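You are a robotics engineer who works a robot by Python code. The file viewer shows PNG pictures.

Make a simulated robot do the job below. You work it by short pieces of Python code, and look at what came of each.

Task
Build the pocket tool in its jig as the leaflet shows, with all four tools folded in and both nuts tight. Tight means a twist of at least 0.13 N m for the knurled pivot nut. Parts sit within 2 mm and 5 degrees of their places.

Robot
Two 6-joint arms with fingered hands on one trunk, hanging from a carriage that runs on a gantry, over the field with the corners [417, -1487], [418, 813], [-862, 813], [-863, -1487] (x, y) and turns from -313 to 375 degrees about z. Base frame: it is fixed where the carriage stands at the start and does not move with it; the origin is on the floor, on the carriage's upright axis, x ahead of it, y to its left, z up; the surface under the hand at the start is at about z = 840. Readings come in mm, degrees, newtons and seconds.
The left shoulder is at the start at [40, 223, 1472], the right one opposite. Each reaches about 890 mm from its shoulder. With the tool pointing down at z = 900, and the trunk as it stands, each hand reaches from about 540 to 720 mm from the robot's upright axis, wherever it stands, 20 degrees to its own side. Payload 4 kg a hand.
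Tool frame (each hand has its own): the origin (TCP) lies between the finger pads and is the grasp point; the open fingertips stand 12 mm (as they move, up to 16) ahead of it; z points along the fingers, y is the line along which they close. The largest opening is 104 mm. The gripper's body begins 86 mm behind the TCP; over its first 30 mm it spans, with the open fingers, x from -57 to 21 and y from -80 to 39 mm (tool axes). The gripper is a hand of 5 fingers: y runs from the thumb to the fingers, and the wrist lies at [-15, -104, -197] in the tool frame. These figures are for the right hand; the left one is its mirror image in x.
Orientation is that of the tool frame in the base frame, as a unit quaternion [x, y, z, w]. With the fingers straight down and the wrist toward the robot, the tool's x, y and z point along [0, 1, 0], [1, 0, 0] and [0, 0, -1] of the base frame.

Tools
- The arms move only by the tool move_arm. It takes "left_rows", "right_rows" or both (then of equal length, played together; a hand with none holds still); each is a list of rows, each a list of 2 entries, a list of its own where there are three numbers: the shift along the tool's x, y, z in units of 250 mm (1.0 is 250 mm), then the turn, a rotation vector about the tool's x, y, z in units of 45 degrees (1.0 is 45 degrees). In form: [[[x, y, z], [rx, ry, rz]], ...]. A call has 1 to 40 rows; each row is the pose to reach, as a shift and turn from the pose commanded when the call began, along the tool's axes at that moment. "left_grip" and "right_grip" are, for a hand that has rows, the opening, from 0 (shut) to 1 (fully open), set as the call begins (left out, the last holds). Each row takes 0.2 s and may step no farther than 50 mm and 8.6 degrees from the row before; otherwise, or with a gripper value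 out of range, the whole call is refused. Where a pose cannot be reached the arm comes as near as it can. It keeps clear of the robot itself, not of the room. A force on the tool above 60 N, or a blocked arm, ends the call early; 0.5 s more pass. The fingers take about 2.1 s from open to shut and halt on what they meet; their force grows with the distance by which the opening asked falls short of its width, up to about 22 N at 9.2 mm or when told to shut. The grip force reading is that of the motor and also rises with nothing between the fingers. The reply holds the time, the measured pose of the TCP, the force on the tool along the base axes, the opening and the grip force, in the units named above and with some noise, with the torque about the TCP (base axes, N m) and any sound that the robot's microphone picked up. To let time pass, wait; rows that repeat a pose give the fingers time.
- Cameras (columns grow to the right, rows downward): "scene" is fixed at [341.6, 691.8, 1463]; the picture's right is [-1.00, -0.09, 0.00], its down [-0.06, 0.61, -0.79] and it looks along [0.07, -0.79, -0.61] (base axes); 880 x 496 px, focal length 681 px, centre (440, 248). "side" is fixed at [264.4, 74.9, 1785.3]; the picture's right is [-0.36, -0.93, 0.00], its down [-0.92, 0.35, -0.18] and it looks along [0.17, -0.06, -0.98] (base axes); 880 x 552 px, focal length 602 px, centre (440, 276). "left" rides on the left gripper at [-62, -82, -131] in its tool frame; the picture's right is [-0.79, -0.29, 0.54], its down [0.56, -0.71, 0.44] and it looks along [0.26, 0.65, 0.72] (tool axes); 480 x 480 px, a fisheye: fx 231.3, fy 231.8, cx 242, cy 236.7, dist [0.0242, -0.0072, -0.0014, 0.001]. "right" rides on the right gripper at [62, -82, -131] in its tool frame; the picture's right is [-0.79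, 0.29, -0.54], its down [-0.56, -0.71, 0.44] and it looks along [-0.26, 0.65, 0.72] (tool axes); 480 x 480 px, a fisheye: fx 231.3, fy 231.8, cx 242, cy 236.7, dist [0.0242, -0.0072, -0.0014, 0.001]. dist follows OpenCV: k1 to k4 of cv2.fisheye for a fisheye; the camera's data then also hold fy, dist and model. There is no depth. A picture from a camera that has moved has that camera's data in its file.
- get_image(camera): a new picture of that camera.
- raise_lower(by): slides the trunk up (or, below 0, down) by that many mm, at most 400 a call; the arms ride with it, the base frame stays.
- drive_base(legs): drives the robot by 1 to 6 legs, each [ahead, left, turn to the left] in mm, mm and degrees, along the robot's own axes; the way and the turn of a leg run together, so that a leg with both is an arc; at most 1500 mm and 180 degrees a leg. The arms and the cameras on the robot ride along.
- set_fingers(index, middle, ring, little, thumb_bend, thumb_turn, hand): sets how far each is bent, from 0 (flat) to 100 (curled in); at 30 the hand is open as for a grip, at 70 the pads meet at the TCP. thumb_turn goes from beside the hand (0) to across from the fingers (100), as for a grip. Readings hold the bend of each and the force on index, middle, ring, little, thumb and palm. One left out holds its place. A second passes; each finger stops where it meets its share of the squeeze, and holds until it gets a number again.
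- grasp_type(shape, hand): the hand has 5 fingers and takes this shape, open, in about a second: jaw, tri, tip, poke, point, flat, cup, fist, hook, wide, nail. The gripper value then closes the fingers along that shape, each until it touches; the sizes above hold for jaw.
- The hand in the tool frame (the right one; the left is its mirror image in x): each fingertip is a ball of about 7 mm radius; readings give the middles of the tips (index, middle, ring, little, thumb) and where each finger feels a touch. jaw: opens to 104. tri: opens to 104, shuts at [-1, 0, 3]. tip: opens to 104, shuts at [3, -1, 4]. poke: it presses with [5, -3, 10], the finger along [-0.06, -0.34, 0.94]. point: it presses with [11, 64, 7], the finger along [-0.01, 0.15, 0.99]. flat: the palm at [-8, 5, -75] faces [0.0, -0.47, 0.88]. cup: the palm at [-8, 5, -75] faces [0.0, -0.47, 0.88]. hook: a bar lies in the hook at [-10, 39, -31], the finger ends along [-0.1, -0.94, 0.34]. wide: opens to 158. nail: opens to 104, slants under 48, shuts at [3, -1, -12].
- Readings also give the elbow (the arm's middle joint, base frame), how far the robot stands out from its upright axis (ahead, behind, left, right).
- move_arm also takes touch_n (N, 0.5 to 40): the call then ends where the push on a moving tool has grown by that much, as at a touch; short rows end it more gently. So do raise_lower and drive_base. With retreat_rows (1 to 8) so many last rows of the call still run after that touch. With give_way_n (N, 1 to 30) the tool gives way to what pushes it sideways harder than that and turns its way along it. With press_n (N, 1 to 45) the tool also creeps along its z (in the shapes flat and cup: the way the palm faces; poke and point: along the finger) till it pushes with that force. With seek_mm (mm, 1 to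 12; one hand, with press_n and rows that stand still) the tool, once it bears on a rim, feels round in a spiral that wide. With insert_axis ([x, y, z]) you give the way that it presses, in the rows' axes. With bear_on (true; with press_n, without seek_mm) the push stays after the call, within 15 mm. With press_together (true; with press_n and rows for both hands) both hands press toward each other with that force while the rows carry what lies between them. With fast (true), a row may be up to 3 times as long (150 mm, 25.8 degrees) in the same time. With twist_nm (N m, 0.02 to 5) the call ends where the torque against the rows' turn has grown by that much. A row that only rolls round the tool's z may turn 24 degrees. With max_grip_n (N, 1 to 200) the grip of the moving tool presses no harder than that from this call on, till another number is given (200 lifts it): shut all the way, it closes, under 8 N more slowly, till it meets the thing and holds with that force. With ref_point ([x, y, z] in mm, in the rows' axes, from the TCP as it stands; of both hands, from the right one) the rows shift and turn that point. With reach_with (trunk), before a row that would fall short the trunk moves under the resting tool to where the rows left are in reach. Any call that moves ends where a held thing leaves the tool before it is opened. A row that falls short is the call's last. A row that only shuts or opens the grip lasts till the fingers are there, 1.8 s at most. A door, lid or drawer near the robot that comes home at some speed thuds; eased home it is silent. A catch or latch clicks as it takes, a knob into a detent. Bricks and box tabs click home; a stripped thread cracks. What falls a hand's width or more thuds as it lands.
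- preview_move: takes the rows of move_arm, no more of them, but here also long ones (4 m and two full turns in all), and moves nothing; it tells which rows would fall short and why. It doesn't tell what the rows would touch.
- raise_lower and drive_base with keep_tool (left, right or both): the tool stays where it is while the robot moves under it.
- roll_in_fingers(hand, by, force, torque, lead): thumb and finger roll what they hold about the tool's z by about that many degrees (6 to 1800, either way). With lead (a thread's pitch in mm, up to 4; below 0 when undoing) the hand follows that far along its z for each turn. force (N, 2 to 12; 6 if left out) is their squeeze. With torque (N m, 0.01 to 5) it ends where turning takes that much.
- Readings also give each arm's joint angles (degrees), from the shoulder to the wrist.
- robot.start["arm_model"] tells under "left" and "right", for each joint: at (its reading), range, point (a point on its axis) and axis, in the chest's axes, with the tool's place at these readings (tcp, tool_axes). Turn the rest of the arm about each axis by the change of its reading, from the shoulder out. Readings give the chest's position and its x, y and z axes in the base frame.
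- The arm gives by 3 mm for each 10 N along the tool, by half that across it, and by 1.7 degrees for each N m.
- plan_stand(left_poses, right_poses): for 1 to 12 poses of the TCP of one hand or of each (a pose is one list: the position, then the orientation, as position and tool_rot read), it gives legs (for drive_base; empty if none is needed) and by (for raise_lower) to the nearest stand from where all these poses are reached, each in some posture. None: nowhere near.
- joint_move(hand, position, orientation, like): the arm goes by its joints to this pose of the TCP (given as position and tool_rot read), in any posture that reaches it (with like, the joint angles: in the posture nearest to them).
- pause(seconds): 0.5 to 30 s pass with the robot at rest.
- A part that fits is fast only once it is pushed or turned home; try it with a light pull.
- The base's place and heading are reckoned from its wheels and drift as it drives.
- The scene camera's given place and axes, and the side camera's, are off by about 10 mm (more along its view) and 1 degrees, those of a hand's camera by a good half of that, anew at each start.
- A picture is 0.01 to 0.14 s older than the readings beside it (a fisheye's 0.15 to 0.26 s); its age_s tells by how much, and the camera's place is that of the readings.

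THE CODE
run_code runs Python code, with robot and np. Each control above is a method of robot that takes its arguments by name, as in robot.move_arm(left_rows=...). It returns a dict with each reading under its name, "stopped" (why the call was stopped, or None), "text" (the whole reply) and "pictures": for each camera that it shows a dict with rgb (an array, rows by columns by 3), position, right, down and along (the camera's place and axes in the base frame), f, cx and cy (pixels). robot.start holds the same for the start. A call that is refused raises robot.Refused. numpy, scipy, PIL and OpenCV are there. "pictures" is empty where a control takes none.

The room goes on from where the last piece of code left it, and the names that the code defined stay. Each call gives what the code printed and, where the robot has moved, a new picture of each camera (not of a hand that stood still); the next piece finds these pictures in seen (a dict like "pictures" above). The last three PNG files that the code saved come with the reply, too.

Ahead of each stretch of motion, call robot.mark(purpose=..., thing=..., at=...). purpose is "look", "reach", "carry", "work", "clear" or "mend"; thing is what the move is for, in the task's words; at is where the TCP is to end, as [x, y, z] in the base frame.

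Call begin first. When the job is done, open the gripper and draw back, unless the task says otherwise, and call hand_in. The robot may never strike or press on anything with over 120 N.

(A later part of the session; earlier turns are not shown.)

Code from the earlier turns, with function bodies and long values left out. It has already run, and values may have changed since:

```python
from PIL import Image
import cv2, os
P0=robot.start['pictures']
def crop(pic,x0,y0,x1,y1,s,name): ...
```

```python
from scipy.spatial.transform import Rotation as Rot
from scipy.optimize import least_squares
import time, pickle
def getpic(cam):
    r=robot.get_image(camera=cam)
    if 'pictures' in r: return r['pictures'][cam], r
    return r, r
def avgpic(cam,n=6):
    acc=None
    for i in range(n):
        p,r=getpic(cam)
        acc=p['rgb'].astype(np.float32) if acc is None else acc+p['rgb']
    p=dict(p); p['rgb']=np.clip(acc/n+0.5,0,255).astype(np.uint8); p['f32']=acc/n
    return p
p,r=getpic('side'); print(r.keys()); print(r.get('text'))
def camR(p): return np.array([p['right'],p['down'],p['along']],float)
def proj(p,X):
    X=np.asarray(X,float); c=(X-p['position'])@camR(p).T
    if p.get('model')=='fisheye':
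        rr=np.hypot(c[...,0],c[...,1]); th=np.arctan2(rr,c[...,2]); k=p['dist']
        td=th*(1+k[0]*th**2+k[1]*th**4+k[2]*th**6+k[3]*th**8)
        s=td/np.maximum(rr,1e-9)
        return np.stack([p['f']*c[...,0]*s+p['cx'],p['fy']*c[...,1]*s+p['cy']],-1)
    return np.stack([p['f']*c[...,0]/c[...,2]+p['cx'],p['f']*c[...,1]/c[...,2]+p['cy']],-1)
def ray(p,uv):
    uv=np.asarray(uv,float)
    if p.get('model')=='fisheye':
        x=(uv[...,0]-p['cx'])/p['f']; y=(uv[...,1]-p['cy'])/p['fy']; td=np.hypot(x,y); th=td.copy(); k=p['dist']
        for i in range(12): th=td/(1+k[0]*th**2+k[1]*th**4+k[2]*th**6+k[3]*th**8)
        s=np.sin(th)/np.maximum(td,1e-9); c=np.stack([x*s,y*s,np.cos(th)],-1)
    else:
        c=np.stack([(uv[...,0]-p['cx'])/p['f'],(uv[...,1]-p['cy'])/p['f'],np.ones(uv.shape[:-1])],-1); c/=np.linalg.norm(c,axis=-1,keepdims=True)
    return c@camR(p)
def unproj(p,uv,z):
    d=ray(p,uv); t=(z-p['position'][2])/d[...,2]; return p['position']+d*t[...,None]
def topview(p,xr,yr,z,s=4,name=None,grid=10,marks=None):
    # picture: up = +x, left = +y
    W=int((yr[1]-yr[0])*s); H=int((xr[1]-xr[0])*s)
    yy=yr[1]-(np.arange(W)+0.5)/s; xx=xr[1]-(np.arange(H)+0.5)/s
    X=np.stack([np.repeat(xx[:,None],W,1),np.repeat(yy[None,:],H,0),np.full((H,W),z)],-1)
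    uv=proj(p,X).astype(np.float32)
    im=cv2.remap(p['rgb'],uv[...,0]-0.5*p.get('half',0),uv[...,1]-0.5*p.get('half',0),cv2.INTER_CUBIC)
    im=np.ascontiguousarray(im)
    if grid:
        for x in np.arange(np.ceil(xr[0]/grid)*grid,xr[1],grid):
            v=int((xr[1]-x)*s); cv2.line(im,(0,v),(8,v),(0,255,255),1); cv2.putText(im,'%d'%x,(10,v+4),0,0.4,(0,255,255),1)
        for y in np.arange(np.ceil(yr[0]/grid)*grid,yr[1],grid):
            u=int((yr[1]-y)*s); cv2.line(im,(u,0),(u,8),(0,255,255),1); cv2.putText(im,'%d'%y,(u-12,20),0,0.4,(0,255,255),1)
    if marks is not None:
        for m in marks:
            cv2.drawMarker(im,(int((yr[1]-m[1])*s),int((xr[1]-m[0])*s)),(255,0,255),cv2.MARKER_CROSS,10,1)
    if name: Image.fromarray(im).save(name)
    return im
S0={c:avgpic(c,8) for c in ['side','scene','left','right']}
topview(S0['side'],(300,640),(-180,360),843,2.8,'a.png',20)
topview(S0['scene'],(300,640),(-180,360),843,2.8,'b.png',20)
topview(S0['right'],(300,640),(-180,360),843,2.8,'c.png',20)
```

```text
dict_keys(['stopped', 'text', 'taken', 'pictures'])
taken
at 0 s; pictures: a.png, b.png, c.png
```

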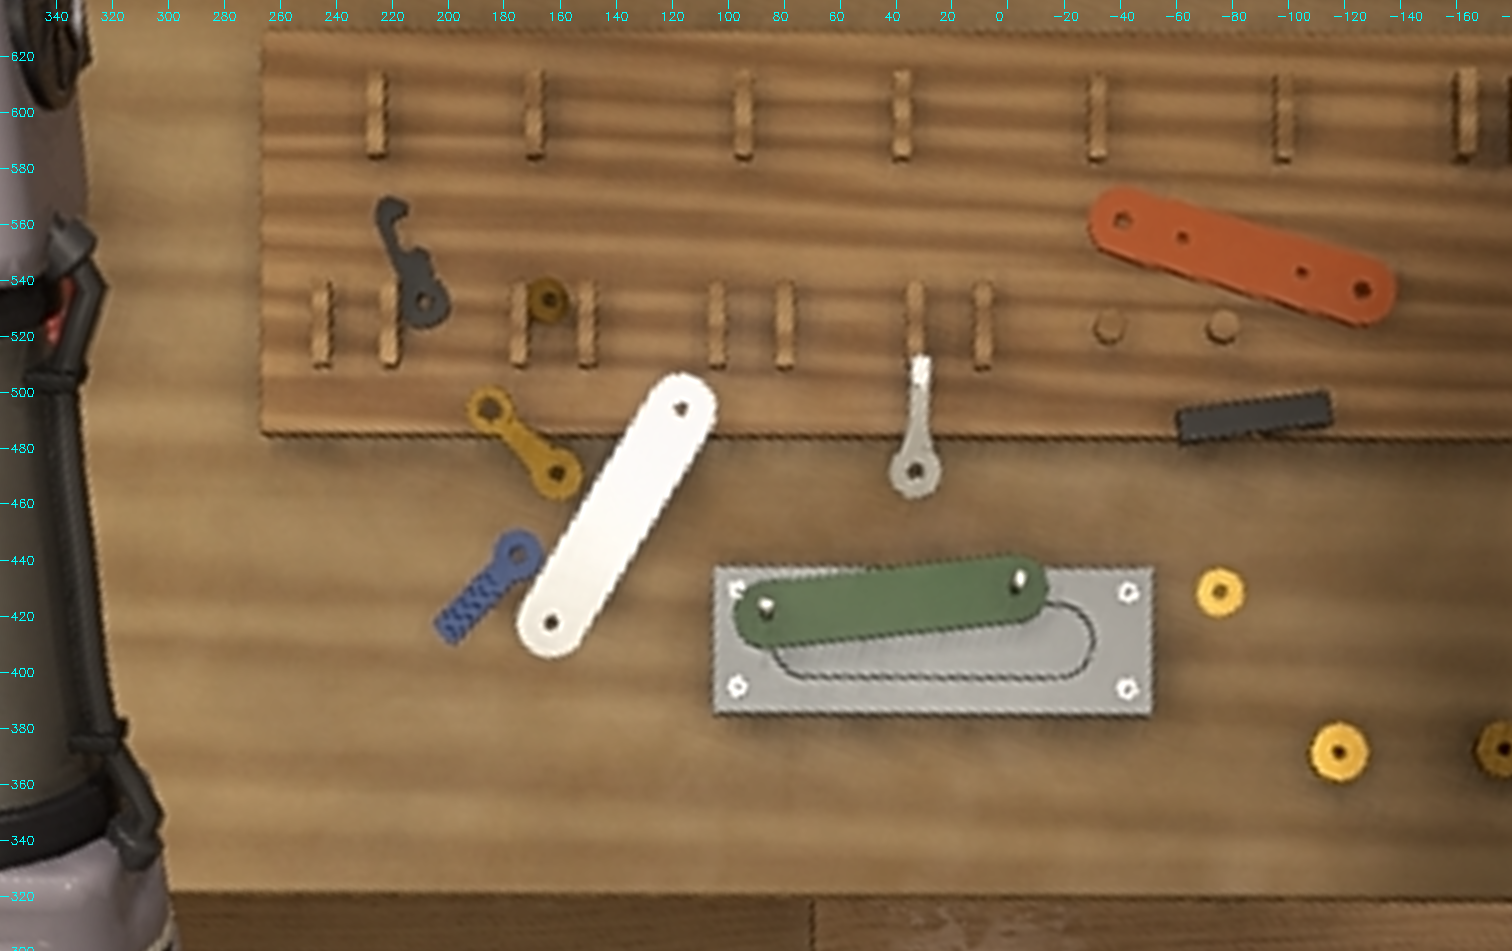

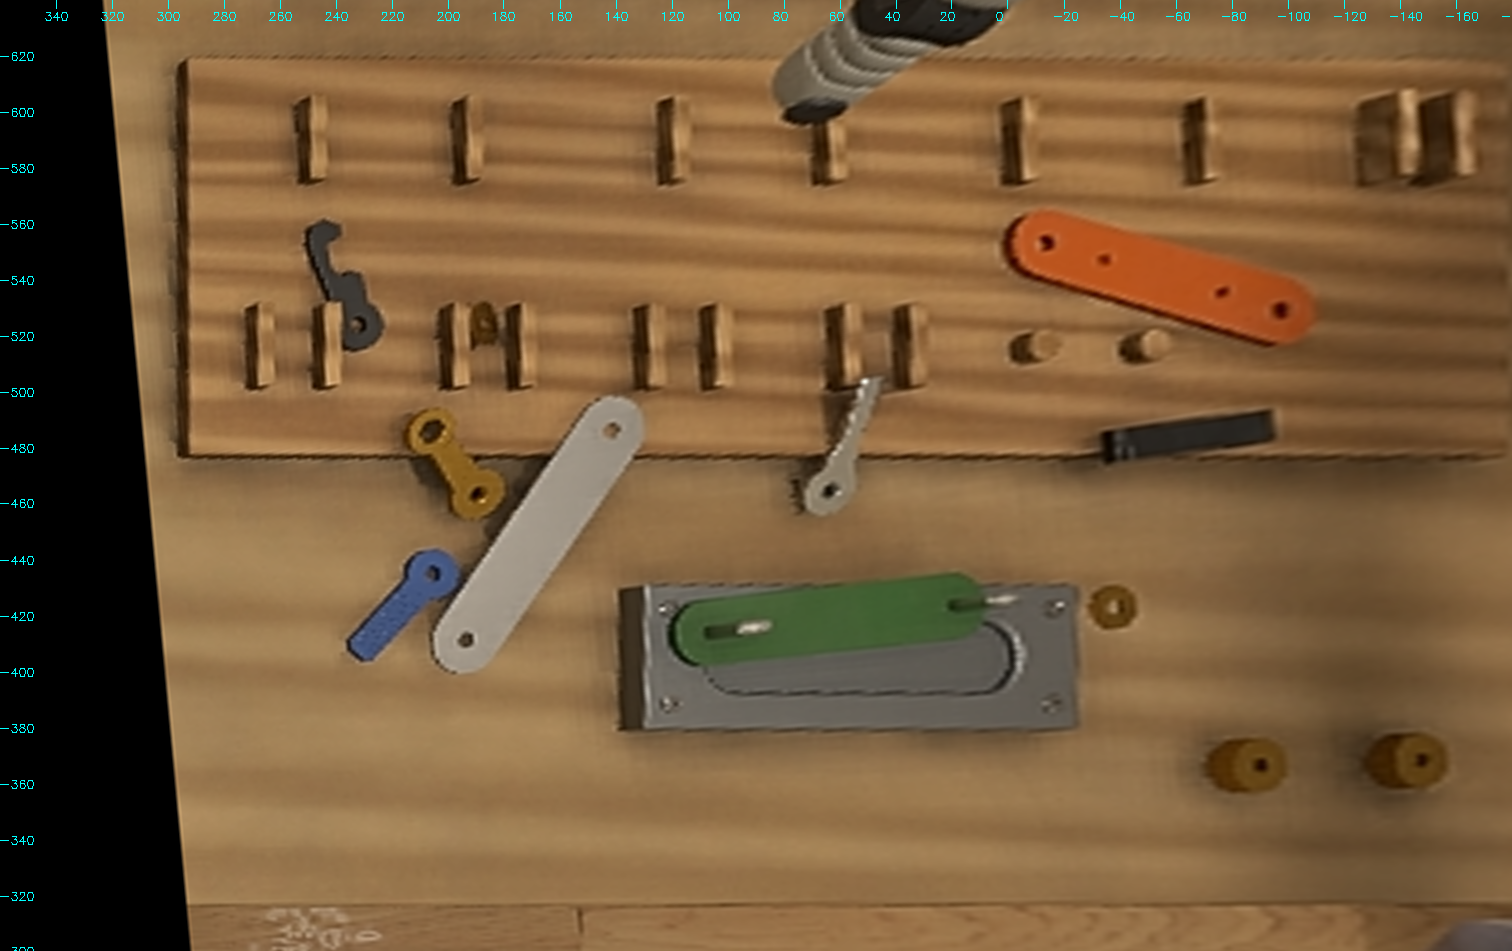

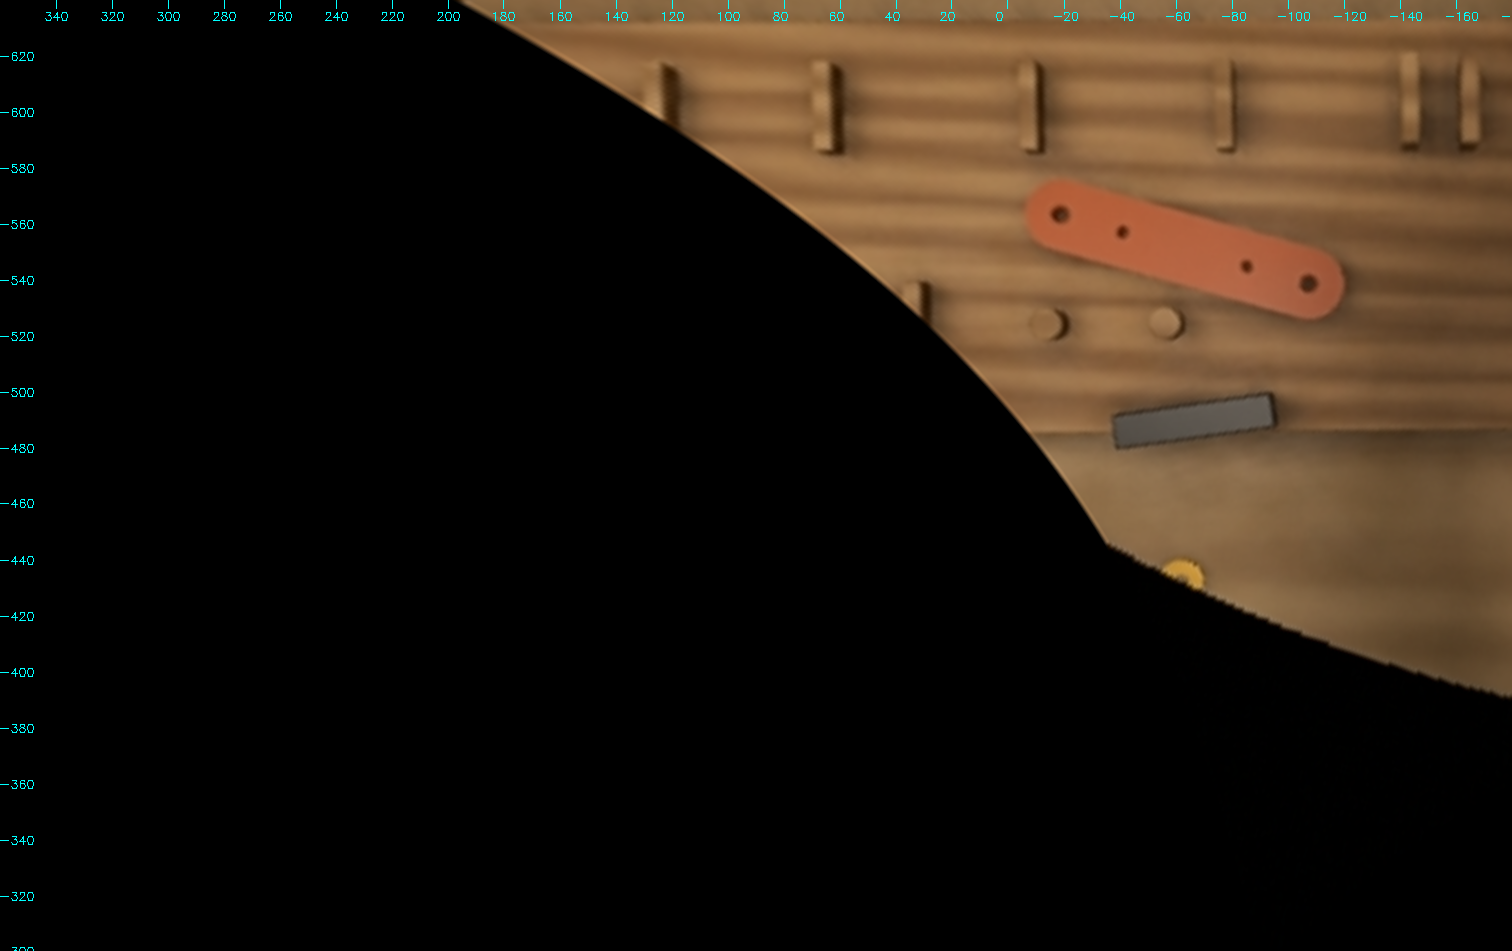

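```python
AM=robot.start['arm_model']
def fk(hand,q):
    m=AM[hand]; R=np.eye(3); t=np.zeros(3); pts=[]
    for i in range(7):
        a=np.array(m['axis'][i]); p=np.array(m['point'][i]); pts.append(R@p+t)
        if np.linalg.norm(a)<0.5: continue
        Ri=Rot.from_rotvec(a/np.linalg.norm(a)*np.radians(q[i]-m['at'][i])).as_matrix()
        ti=p-Ri@p
        t=R@ti+t; R=R@Ri
    return R@np.array(m['tcp'])+t, R@np.array(m['tool_axes']).T, pts
R0=np.array([[0,1,0],[1,0,0],[0,0,-1.]]).T
def Rz(a): return Rot.from_euler('z',a,degrees=True).as_matrix()
def Ryaw(psi): return Rz(psi)@R0
IDX=[0,1,3,4,5,6]
def ik(hand,pos,R,q0=None):
    m=AM[hand]; q=np.array(m['at'] if q0 is None else q0,float); rg=np.array(m['range'])
    def f(x):
        qq=q.copy(); qq[IDX]=x; p,Rr,_=fk(hand,qq)
        return np.r_[p-pos,200*Rot.from_matrix(Rr@R.T).as_rotvec()]
    s=least_squares(f,np.clip(q[IDX],rg[IDX,0]+.01,rg[IDX,1]-.01),bounds=(rg[IDX,0],rg[IDX,1]))
    q[IDX]=s.x; return q,np.linalg.norm(s.fun)
def ikpath(hand,pos,psi,chest):
    q=None
    for a in np.linspace(0,psi,5):
        q,e=ik(hand,np.array(pos)-chest,Ryaw(a),q)
    return q,e
tasks=[('right',(425,55,850),6,'green'),('right',(410,88,860),0,'postL'),('right',(410,-5,860),0,'postR'),('right',(429,-60,845),0,'washA'),('right',(480,45,845),87,'driver'),('right',(455,155,845),58,'liner'),('right',(550,-65,850),-16,'orange'),('right',(370,-160,845),0,'nut'),
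('left',(530,180,850),0,'washB'),('left',(548,230,850),-70,'opener'),('left',(430,200,845),-134,'file'),('left',(480,185,845),-44,'spanner'),('left',(410,88,860),0,'postL'),('left',(410,-5,860),0,'postR')]
np.set_printoptions(precision=1,suppress=True,linewidth=160)
for chest in [(0,0,1471),(-100,40,1471),(-150,40,1420),(-100,40,1400)]:
    print(chest)
    for h,p,psi,n in tasks:
        q,e=ikpath(h,p,psi,np.array(chest)); print('  ',h,n,q,round(e,1),fk(h,q)[2][3]+chest)
```

```text
(0, 0, 1471)
   right green [  1.9 -23.    0.   67.4   4.5 -36.2 -18.4] 88.4 [  80.8  -88.6 1155.4]
   right postL [  0.9 -23.    0.   67.6  11.5 -35.7 -18.9] 119.7 [  75.5  -88.6 1154.8]
   right postR [ -5.1 -23.    0.   79.   -5.8 -39.3  -8.2] 69.5 [  41.9  -88.6 1152.8]
   right washA [ -4.5 -23.    0.   75.4 -22.6 -35.2   4.4] 26.4 [  45.2  -88.6 1152.8]
   right driver [  29.5  -10.4    0.    28.3 -146.7   57.4   79.7] 0.0 [ 233.  -160.6 1191.4]
   right liner [  36.6  -23.     0.     2.   129.    -4.1 -172. ] 78.5 [ 253.2  -88.6 1234.8]
   right orange [ 17.5 -21.7   0.   43.6 -56.4 -36.9  55.4] 0.0 [ 165.   -95.7 1175.2]
   right nut [-16.7 -17.8   0.   92.3 -16.9 -38.5  -1.1] 0.0 [ -25.3 -118.  1148.5]
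   left washB [  9.8 -10.5   0.   66.6 -14.6 -39.9   6.5] 0.0 [ 127.4  160.3 1142.7]
   left opener [ 34.1   6.    0.   38.5  44.2 -67.3 -88.7] 0.0 [ 257.1  258.8 1204.7]
   left file [  28.7   -1.4    0.    45.2   25.3 -100.  -134.5] 0.0 [ 231.7  214.5 1183.8]
   left spanner [  7.3  -1.2   0.   76.9  27.8 -59.1 -53.3] 0.0 [ 113.9  215.7 1133.7]
   left postL [ -9.4 -23.    0.   85.3 -19.6 -39.5  -0.7] 19.7 [  18.    88.6 1153.6]
   left postR [ -4.5 -23.    0.   78.   -4.1 -39.2  -9.2] 75.2 [  45.1   88.6 1152.9]
(-100, 40, 1471)
   right green [ 18.7 -23.    0.   32.5 -62.8 -19.7  48.5] 32.5 [  70.1  -48.6 1180.6]
   right postL [ 16.7 -23.    0.   28.9 -93.8 -17.4  83.6] 50.5 [  60.   -48.6 1176.3]
   right postR [  9.3 -23.    0.   60.3 -32.1 -35.7  16.6] 15.7 [  21.1  -48.6 1163.3]
   right washA [ 11.1 -18.5   0.   58.8 -29.5 -35.4  16.5] 0.0 [  32.5  -73.9 1156.6]
   right driver [ 46.2 -15.1   0.   15.5  30.7 -51.3 -93.4] 34.2 [ 200.6  -93.2 1262.8]
   right liner [  41.2  -16.8    0.     4.  -141.4   22.8   97.8] 22.5 [ 180.   -83.5 1243.3]
   right orange [ 43.4 -13.    0.    2.  -69.7 -22.9  82.5] 15.3 [ 192.3 -105.5 1248.1]
   right nut [ -0.6  -9.4   0.   79.  -11.2 -41.5   2.7] 0.0 [ -33.2 -127.  1131.2]
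   left washB [ 35.1 -11.2   0.   23.7 -28.1 -24.4  25.6] 0.0 [ 158.8  196.  1212.2]
   left opener [ 48.    0.6   0.   17.4  41.4 -50.7 -91.8] 47.3 [ 216.1  266.9 1263.4]
   left file [  47.6   -5.     0.    15.    23.7  -80.6 -137.1] 37.1 [ 213.4  233.3 1262.1]
   left spanner [ 28.8  -4.8   0.   45.5  26.8 -49.1 -55.9] 0.0 [ 131.9  234.3 1185.3]
   left postL [  9.1 -23.    0.   60.7 -32.3 -35.9  16.6] 13.9 [  19.8  128.6 1163. ]
   left postR [ 16.2 -23.    0.   29.9 -92.6 -17.4  82.1] 50.1 [  57.2  128.6 1175.2]
(-150, 40, 1420)
   right green [ 26.4 -23.    0.   43.6 -22.5 -37.2  10.9] 35.9 [  57.8  -48.6 1149.6]
   right postL [ 28.8 -23.    0.   40.1 -18.5 -38.   14.7] 69.3 [  69.2  -48.6 1157. ]
   right postR [ 16.9 -23.    0.   61.2 -27.7 -44.3  13.2] 17.2 [  11.   -48.6 1125.7]
   right washA [ 18.2 -18.7   0.   59.5 -26.5 -42.8  13.8] 0.0 [  20.4  -72.8 1119.7]
   right driver [ 51.7 -15.    0.   15.5  30.2 -54.2 -90.1] 41.8 [ 169.7  -93.7 1237.9]
   right liner [  47.4  -16.4    0.     4.8 -146.4   27.6  105.5] 26.7 [ 153.6  -85.9 1218.9]
   right orange [ 49.6 -13.7   0.    2.  -58.8 -25.4  71.9] 22.7 [ 164.4 -101.5 1226.6]
   right nut [  6.3  -9.6   0.   80.8 -10.7 -50.2   2. ] 0.0 [ -43.  -125.7 1086. ]
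   left washB [ 48.  -10.9   0.    9.8 -27.8 -23.4  27.9] 0.0 [ 161.3  198.1 1216.3]
   left opener [ 53.3   0.4   0.   17.1  39.3 -52.4 -88.1] 57.0 [ 183.9  265.2 1238.6]
   left file [  53.2   -4.9    0.    15.1   24.   -84.  -135. ] 45.4 [ 182.6  233.5 1238.8]
   left spanner [ 37.7  -4.7   0.   40.1  25.8 -51.9 -53.5] 0.0 [ 123.5  234.7 1167. ]
   left postL [ 16.6 -23.    0.   61.7 -28.  -44.4  13.2] 15.3 [   9.7  128.6 1125.2]
   left postR [ 28.2 -23.    0.   41.2 -18.7 -38.4  14.5] 67.7 [  66.4  128.6 1155.2]
(-100, 40, 1400)
   right green [ 15.4 -23.    0.   66.4  -8.6 -49.1  -4.8] 61.2 [  53.5  -48.6 1102.7]
   right postL [ 16.  -23.    0.   66.1  -4.6 -51.1  -1.4] 93.9 [  56.5  -48.6 1103.9]
   right postR [  8.6 -23.    0.   78.4 -16.3 -52.7   0.9] 41.4 [  17.3  -48.6 1091.3]
   right washA [  8.1 -22.4   0.   76.4 -26.4 -48.8   6.8] 0.0 [  15.1  -51.8 1089.4]
   right driver [ 52.1 -15.4   0.   15.6  30.  -61.4 -88.4] 3.3 [ 220.3  -91.7 1219.9]
   right liner [ 54.9 -23.    0.    2.   31.7 -35.6 -65.2] 31.4 [ 216.6  -48.6 1242.7]
   right orange [ 34.4 -17.4   0.   35.1 -42.7 -41.9  46.9] 0.0 [ 150.5  -80.2 1146.2]
   right nut [ -2.3 -11.6   0.   94.4 -11.  -55.   -1.1] 0.0 [ -43.3 -113.8 1062. ]
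   left washB [ 27.  -13.5   0.   53.5 -19.1 -44.8  11.4] 0.0 [ 118.8  182.4 1115.6]
   left opener [ 53.6   1.5   0.   17.4  40.1 -60.6 -87.6] 17.3 [ 235.   271.7 1220.5]
   left file [  52.9   -4.8    0.    15.3   24.6  -91.4 -134. ] 9.4 [ 231.9  234.2 1217.6]
   left spanner [ 23.5  -5.9   0.   66.8  21.1 -63.7 -47.9] 0.0 [ 104.2  227.8 1098.1]
   left postL [  8.4 -23.    0.   78.7 -16.7 -52.7   1. ] 39.6 [  16.3  128.6 1091.1]
   left postR [ 15.7 -23.    0.   66.6  -5.  -51.2  -1.3] 92.2 [  55.   128.6 1103.3]
at 0 s; pictures: none, as the robot has not moved
```

```python
def rel(pos,R,st):
    Rb=Rz(st[2]); return Rb.T@(np.array(pos,float)-np.array([st[0],st[1],st[3]])), Rb.T@R
def ikstand(hand,pos,psi,st,q0=None):
    p,R=rel(pos,Ryaw(psi),st)
    best=None
    sg=1 if hand=='right' else -1
    seeds=[q0] if q0 is not None else [[20,0,0,70,0,-55,np.clip(-(psi-st[2]),-150,150)],[20,0,0,70,0,-55,np.clip((psi-st[2]),-150,150)]]
    for s in seeds:
        q,e=ik(hand,p,R,s)
        if best is None or e<best[1]-0.01: best=(q,e)
        if e<0.01: break
    return best
def margin(hand,q):
    rg=np.array(AM[hand]['range']); m=np.minimum(q-rg[:,0],rg[:,1]-q)[IDX]; m[2]-=20
    return min(m.min(),abs(q[5])-12)
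T=[((425,55,850),6,'green'),((410,88,860),0,'postL'),((410,-5,860),0,'postR'),((429,-60,845),0,'washA'),((480,45,845),87,'driver'),((455,155,845),58,'liner'),((550,-65,850),-16,'orange'),((370,-160,845),0,'nut'),
((530,180,850),0,'washB'),((548,230,850),-70,'opener'),((430,200,845),-134,'file'),((480,185,845),-44,'spanner')]
t0=time.time()
for st in [(0,250,0,1420),(0,400,0,1420),(0,450,-15,1400),(30,450,-15,1400),(0,350,10,1400),(50,400,0,1400),(50,480,-10,1400)]:
    print(st)
    for p,psi,n in T:
        q,e=ikstand('right',p,psi,st); print('  ',n,q,round(e,1),round(margin('right',q),1))
print(time.time()-t0)
```

```text
(0, 250, 0, 1420)
   green [ -9.2 -11.5   0.   99.6  -5.5 -53.6  -9.8] 0.0 11.5
   postL [-12.1 -20.2   0.  101.1 -16.8 -51.4  -4.9] 0.0 2.8
   postR [-12.3  -3.    0.  104.2  -2.4 -54.9  -0.9] 0.0 19.8
   washA [ -9.2   6.9   0.   98.1   6.  -51.8   1.2] 0.0 25.9
   driver [ 19.2   4.5   0.   71.6  41.3 -89.7 -88.3] 0.0 25.3
   liner [  5.1 -12.7   0.   87.9  19.3 -73.7 -61.4] 0.0 10.3
   orange [ 11.7   2.    0.   73.6 -10.1 -50.   20.2] 0.0 25.0
   nut [-20.5  26.4   0.  101.1  20.7 -42.7   7.2] 0.0 22.9
   washB [ 10.  -23.    0.   69.8 -27.3 -44.9   9.7] 9.8 0.0
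   opener [ 46.2 -23.    0.    2.  -52.9 -60.2 116.8] 62.6 -20.0
   file [ 48.7 -23.    0.    2.  -19.6 -91.4 164.4] 47.9 -20.0
   spanner [ 10.  -23.    0.   59.2 -53.7 -53.   69.3] 60.0 0.0
(0, 400, 0, 1420)
   green [-10.   15.2   0.   98.8  17.8 -51.6  -4.7] 0.0 25.2
   postL [-12.8   8.    0.  103.8   6.3 -53.9   2.3] 0.0 20.2
   postR [-13.6  24.6   0.   99.4  20.8 -48.    5.2] 0.0 24.6
   washA [ -8.6  29.8   0.   88.8  30.5 -43.4  -0.9] 0.0 31.4
   driver [  25.8   20.4    0.    55.9   54.9  -89.8 -100.5] 0.0 25.2
   liner [  5.1   9.9   0.   88.6  41.9 -74.7 -61.6] 0.0 32.9
   orange [ 15.7  19.2   0.   64.3  12.1 -44.7  10.9] 0.0 32.7
   nut [-17.6  45.5   0.   84.   52.4 -31.5  -8.2] 0.0 19.5
   washB [  7.8  -6.8   0.   80.4  -7.6 -51.3   1.5] 0.0 16.2
   opener [ 24.3 -19.    0.   44.9 -57.3 -71.7  96.9] 0.0 4.0
   file [  21.8  -17.2    0.    52.1  -37.6 -106.   144.5] 0.0 5.8
   spanner [  2.9 -16.    0.   76.7 -48.  -57.6  59.6] 0.0 7.0
(0, 450, -15, 1400)
   green [  6.5   5.9   0.   88.9  20.3 -61.1 -24.2] 0.0 28.9
   postL [  1.8   0.1   0.   95.9  10.2 -62.  -16.9] 0.0 23.1
   postR [  6.1  13.7   0.   88.9  24.3 -59.5 -17.7] 0.0 35.1
   washA [ 13.8  17.9   0.   75.   31.7 -55.  -24.2] 0.0 40.9
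   driver [  52.3    7.8    0.    17.9   39.3  -83.  -117.8] 13.5 -4.1
   liner [ 20.1  -0.3   0.   73.8  35.1 -83.  -73.9] 0.0 22.7
   orange [ 38.7   7.9   0.   37.7  11.4 -40.   -8.2] 0.0 15.7
   nut [ 13.2  31.4   0.   67.8  50.6 -51.8 -34.3] 0.0 39.8
   washB [ 18.3 -14.4   0.   69.6  -6.1 -52.1 -12.7] 0.0 8.6
   opener [ 37.8 -23.    0.   22.  -59.9 -62.8  97.2] 20.0 -0.0
   file [ 31.6 -23.    0.   35.9 -43.9 -99.8 140.7] 3.7 0.0
   spanner [ 10.1 -22.3   0.   69.1 -49.2 -52.8  48. ] 0.0 0.7
(30, 450, -15, 1400)
   green [  1.5   7.7   0.   94.5  21.6 -61.4 -23.2] 0.0 29.5
   postL [ -3.1   1.5   0.  101.1  11.5 -62.3 -16.5] 0.0 22.9
   postR [  0.9  16.2   0.   94.2  25.9 -59.1 -16.1] 0.0 29.8
   washA [  8.2  20.4   0.   81.2  33.4 -55.1 -22.2] 0.0 42.8
   driver [  46.4    9.2    0.    27.7   40.9  -89.4 -115.4] 0.0 5.7
   liner [ 14.7   0.7   0.   81.5  36.  -85.  -72.7] 0.0 23.7
   orange [ 30.3   9.4   0.   51.6  12.2 -45.6  -6.7] 0.0 29.6
   nut [  6.9  34.6   0.   73.6  53.4 -50.4 -32. ] 0.0 38.4
   washB [ 12.9 -14.7   0.   77.4  -5.6 -54.6 -14.6] 0.0 8.3
   opener [ 28.4 -23.    0.   38.4 -57.7 -64.7  88. ] 30.8 0.0
   file [  24.8  -23.     0.    46.6  -45.8 -102.3  136.1] 10.4 0.0
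   spanner [  4.8 -23.    0.   75.9 -48.3 -52.8  44.6] 1.4 0.0
(0, 350, 10, 1400)
   green [-21.4  18.7   0.  109.    9.6 -50.3  13. ] 0.0 15.0
   postL [-22.1   9.4   0.  112.8  -1.3 -54.6  16.8] 0.0 11.2
   postR [-28.1  30.4   0.  109.7  10.2 -45.1  28.3] 0.0 14.3
   washA [-26.3  37.6   0.  100.8  18.5 -37.8  26.9] 0.0 23.2
   driver [  7.7  30.4   0.   80.2  66.9 -84.5 -84. ] 0.0 30.5
   liner [ -5.3  15.    0.  101.9  41.8 -70.3 -48.2] 0.0 22.1
   orange [ -0.3  27.1   0.   82.3   9.7 -49.4  30. ] 0.0 37.4
   nut [-43.7  54.6   0.   93.4  17.6 -14.6  44.7] 0.0 2.6
   washB [  1.2  -4.5   0.   91.  -11.7 -55.8  12. ] 0.0 18.5
   opener [ 19.6 -17.1   0.   57.5 -54.1 -80.3  96.5] 0.0 5.9
   file [  16.7  -15.3    0.    65.1  -33.9 -114.6  147.4] 0.0 0.4
   spanner [ -1.5 -15.4   0.   85.7 -48.4 -65.1  64.2] 0.0 7.6
(50, 400, 0, 1400)
   green [-19.7  18.5   0.  109.4  17.3 -51.8   0.1] 0.0 14.6
   postL [-21.8   9.7   0.  114.    6.1 -55.    4.8] 0.0 10.0
   postR [-24.6  30.1   0.  109.2  19.4 -45.9  13.3] 0.0 14.8
   washA [-20.5  36.1   0.   99.5  29.1 -40.6   8.6] 0.0 24.5
   driver [ 12.5  25.1   0.   77.4  61.5 -92.2 -91.3] 0.0 22.8
   liner [ -4.2  12.1   0.  102.1  42.8 -76.6 -57.1] 0.0 21.9
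   orange [  4.3  23.1   0.   80.9  13.4 -49.9  16.3] 0.0 37.9
   nut [-33.2  54.1   0.   93.   47.8 -21.7   6.7] 0.0 9.7
   washB [ -0.7  -8.3   0.   94.2  -7.8 -56.4  -0.7] 0.0 14.7
   opener [ 13.  -22.4   0.   63.9 -60.1 -75.   88.7] 0.0 0.6
   file [  11.3  -20.     0.    69.4  -43.7 -110.5  138.3] 0.0 3.0
   spanner [ -5.8 -19.3   0.   89.6 -48.6 -58.9  53.9] 0.0 3.7
(50, 480, -10, 1400)
   green [ -6.5  20.1   0.   99.   29.3 -56.  -15.6] 0.0 25.0
   postL [-10.7  14.3   0.  105.8  18.4 -57.8  -7.3] 0.0 18.2
   postR [ -8.3  29.2   0.   97.5  33.7 -51.5  -8.1] 0.0 26.5
   washA [ -0.6  32.    0.   84.4  42.5 -48.8 -17.3] 0.0 36.8
   driver [  34.5   18.4    0.    46.    49.9  -95.4 -110.5] 0.0 19.6
   liner [  7.8  11.8   0.   88.9  46.  -82.7 -68.4] 0.0 32.3
   orange [ 22.6  18.8   0.   60.   20.2 -47.1  -4.5] 0.0 35.1
   nut [ -2.5  45.4   0.   73.5  66.5 -42.7 -32.4] 0.0 30.7
   washB [  7.3  -5.9   0.   86.5   1.1 -57.4 -11.4] 0.0 17.1
   opener [ 17.  -21.4   0.   58.8 -58.5 -69.   82.3] 0.0 1.6
   file [  16.4  -18.4    0.    62.4  -45.3 -105.3  131.2] 0.0 4.6
   spanner [  0.1 -16.    0.   85.2 -40.7 -56.5  43.7] 0.0 7.0
6.1088433265686035
at 0 s; pictures: none, as the robot has not moved
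```

```python
topview(S0['left'],(300,640),(-180,360),843,2.8,'a.png',20)
topview(S0['side'],(250,950),(-300,900),843,1.2,'b.png',50)
topview(S0['left'],(250,950),(-300,900),843,1.2,'c.png',50)
```

```text
at 0 s; pictures: a.png, b.png, c.png
```

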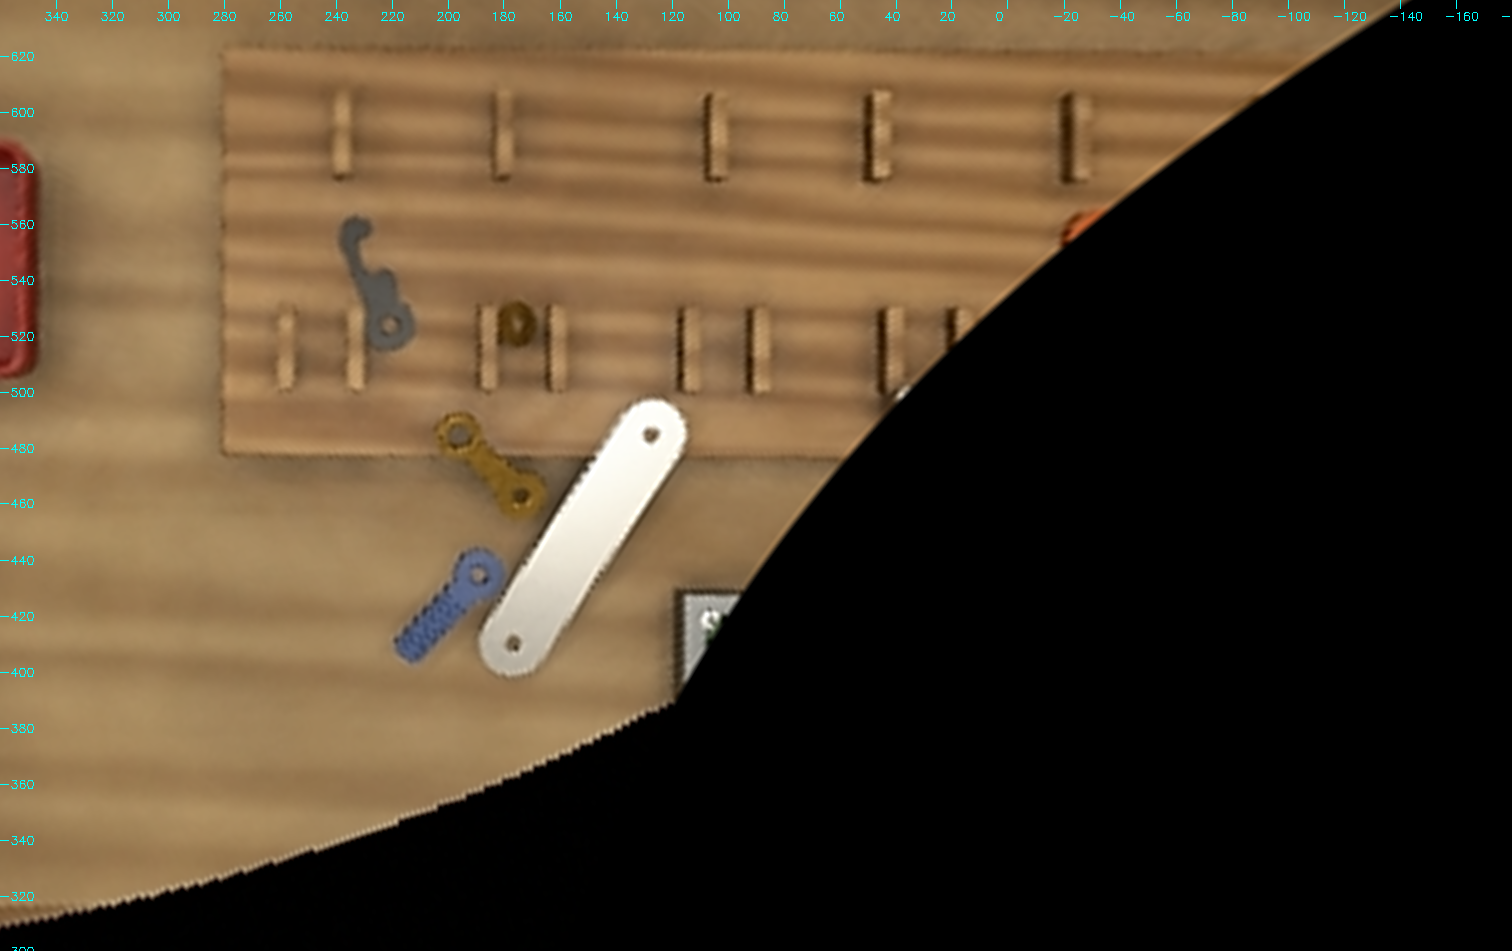

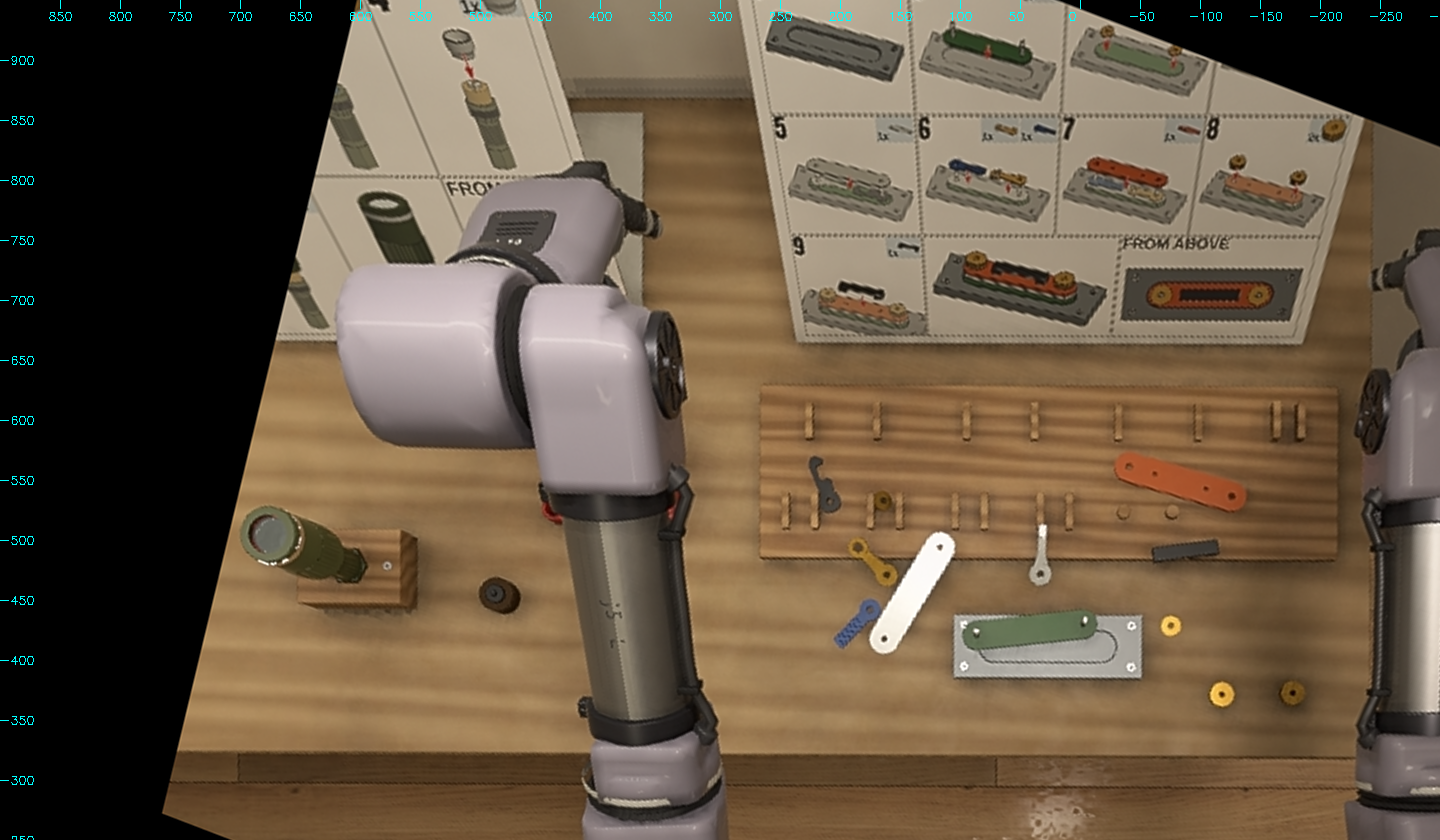

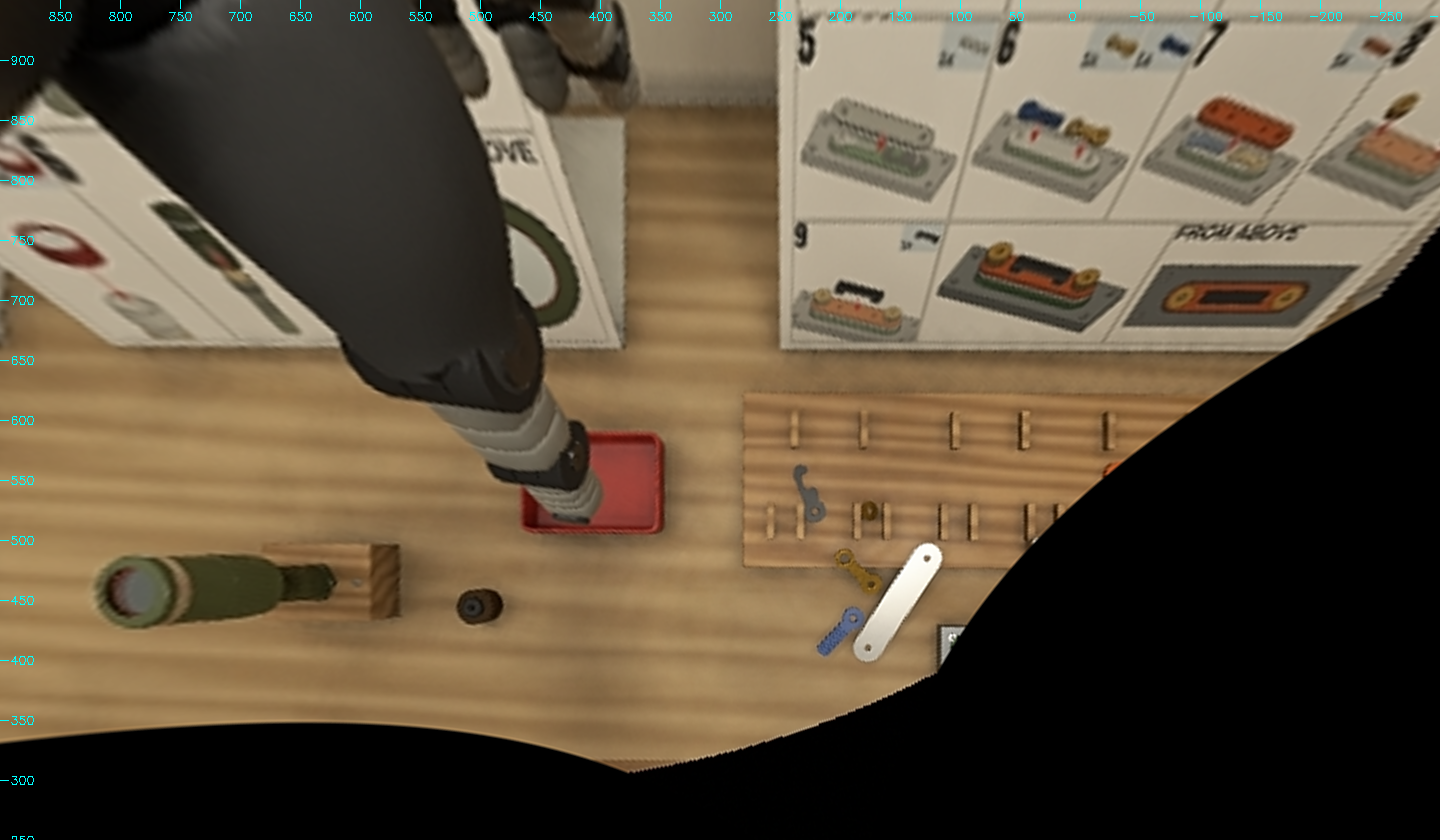

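```python
np.set_printoptions(precision=2,suppress=True,linewidth=160)
ps=[getpic('right')[0] for i in range(6)]
for p in ps: print(p['position'],np.round(p['right']*1000,1),p['age_s'])
print(np.std([p['rgb'].astype(float) for p in ps],axis=0)[100:300,50:200].mean())
T=[((420,55,850),6,'green'),((406,86,860),0,'postL'),((406,-6,860),0,'postR'),((426,-60,845),0,'washA'),((478,45,845),87,'driver'),((450,153,845),58,'liner'),((547,-65,850),-16,'orange'),((368,-160,845),0,'nut'),
((526,178,850),0,'washB'),((543,228,850),-70,'opener'),((425,200,845),-134,'file'),((475,186,845),-44,'spanner'),((425,200,900),-134,'fileup'),((543,228,900),-70,'openerup')]
for st in [(0,420,0,1471),(30,440,0,1471),(30,460,0,1440),(0,450,0,1420),(20,460,0,1420),(40,480,-5,1440),(50,460,0,1471),(20,440,5,1440)]:
    out=[]
    for p,psi,n in T:
        q,e=ikstand('right',p,psi,st); out.append('%s %.0f%s'%(n,margin('right',q),'' if e<0.1 else '!%.0f'%e))
    print(st,', '.join(out))
```

```text
[ 508.1 -135.1 1113.1] [ 290.3 -788.1  542.8] 0.205
[ 508.1 -135.1 1113.1] [ 290.3 -788.1  542.8] 0.205
[ 508.1 -135.1 1113.1] [ 290.3 -788.1  542.8] 0.205
[ 508.1 -135.1 1113.1] [ 290.3 -788.1  542.8] 0.205
[ 508.1 -135.1 1113.1] [ 290.3 -788.1  542.8] 0.205
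[ 508.1 -135.1 1113.1] [ 290.3 -788.1  542.8] 0.205
7.465740668539033
(0, 420, 0, 1471) green 31, postL 31, postR 28, washA 24, driver -2!4, liner 35, orange 21, nut 19, washB 20, opener 8, file 9, spanner 11, fileup 7, openerup 6
(30, 440, 0, 1471) green 28, postL 28, postR 24, washA 22, driver 14, liner 38, orange 22, nut 16, washB 22, opener 8, file 10, spanner 13, fileup 7, openerup 6
(30, 460, 0, 1440) green 28, postL 22, postR 26, washA 23, driver 25, liner 36, orange 27, nut 16, washB 25, opener 9, file 10, spanner 14, fileup 2, openerup 7
(0, 450, 0, 1420) green 27, postL 22, postR 28, washA 28, driver 21, liner 37, orange 30, nut 19, washB 23, opener 8, file 9, spanner 13, fileup 0, openerup 7
(20, 460, 0, 1420) green 25, postL 19, postR 27, washA 26, driver 25, liner 34, orange 30, nut 17, washB 25, opener 9, file 8, spanner 14, fileup 0!2, openerup 7
(40, 480, -5, 1440) green 31, postL 24, postR 30, washA 28, driver 7, liner 39, orange 27, nut 24, washB 23, opener 7, file 10, spanner 13, fileup 5, openerup 5
(50, 460, 0, 1471) green 26, postL 26, postR 21, washA 20, driver 19, liner 40, orange 22, nut 16, washB 25, opener 10, file 12, spanner 15, fileup 6, openerup 8
(20, 440, 5, 1440) green 26, postL 21, postR 22, washA 19, driver 29, liner 33, orange 27, nut 8, washB 27, opener 11, file 8, spanner 16, fileup 0!3, openerup 10
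at 0 s; pictures: none, as the robot has not moved
```

```python
def tri(obs):
    A=np.zeros((3,3)); b=np.zeros(3)
    for p,uv in obs:
        d=ray(p,np.array(uv,float)); M=np.eye(3)-np.outer(d,d); A+=M; b+=M@p['position']
    return np.linalg.solve(A,b)
print('top left',tri([(S0['side'],(163.5,14.5)),(S0['left'],(223,114))]))
print('top right',tri([(S0['scene'],(158,66)),(S0['right'],(338,70))]))
print('bot left',tri([(S0['side'],(261.5,189)),(S0['left'],(331.5,263.5)),(S0['scene'],(189,448))]))
print('bot right',tri([(S0['side'],(500,104)),(S0['right'],(187,252)),(S0['scene'],(291,225))]))
```

```text
top left [ 821.66  242.29 1098.21]
top right [ 807.87 -163.99 1099.99]
bot left [674.89 243.6  807.49]
bot right [ 669.38 -177.42  828.78]
at 0 s; pictures: none, as the robot has not moved
```

```python
robot.mark(purpose='reach',thing='green bottom scale',at=[420,55,870])
r=robot.drive_base(legs=[[28,445,0]])
print(r['text'])
last=r
```

```text
time: 3.0
left_position: [599.5, 749.8, 1098.8]
left_tool_rot: [0.711, 0.704, 0.0, 0.0]
left_ft_force: [0.6, 0.6, -1.1]
left_wrist_torque: [-0.02, -0.01, -0.03]
left_grip_width: 103.7
left_grasp_force: 0.0
left_shape: jaw
left_bend: [30.0, 30.0, 30.0, 30.0, 30.0, 98.0]
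left_finger forces: [0.0, 0.0, 0.0, 0.0, 0.0, 0.0]
left_fingertips: [[-10.4, 58.2, 2.9], [9.8, 59.4, 3.6], [31.0, 59.3, -0.5], [55.0, 55.0, -19.0], [0.1, -59.7, 2.0]]
left_joint angles: [19.3, 7.0, 0.0, 102.3, 6.7, -84.5, 1.5]
left_elbow: [213.1, 710.7, 1158.7]
right_position: [619.1, 245.6, 980.9]
right_tool_rot: [0.711, 0.703, -0.001, 0.0]
right_ft_force: [-0.2, -0.1, 0.7]
right_wrist_torque: [0.03, -0.02, 0.01]
right_grip_width: 103.6
right_grasp_force: 0.0
right_shape: jaw
right_bend: [30.0, 30.0, 30.0, 30.0, 30.0, 98.0]
right_finger forces: [0.0, 0.0, 0.0, 0.0, 0.0, 0.1]
right_fingertips: [[10.7, 57.7, 2.9], [-9.8, 59.5, 4.0], [-30.7, 58.5, 0.2], [-55.6, 54.8, -18.0], [-0.5, -59.3, 1.6]]
right_joint angles: [18.3, -10.1, 0.0, 80.2, -10.8, -61.7, 1.9]
right_elbow: [204.6, 282.8, 1160.0]
trunk travel left (down, up): [-725.0, 75.0]
robot x, y, heading: [29.1, 443.9, -0.6]
stands out: [667.0, 94.0, 371.0, 287.0]
chest position: [31.1, 446.9, 1471.4]
chest axes: [[1.0, -0.0098, 0.0], [0.0098, 1.0, 0.0001], [0.0, -0.0001, 1.0]]
at 3 s; pictures: scene, right, left, side
```

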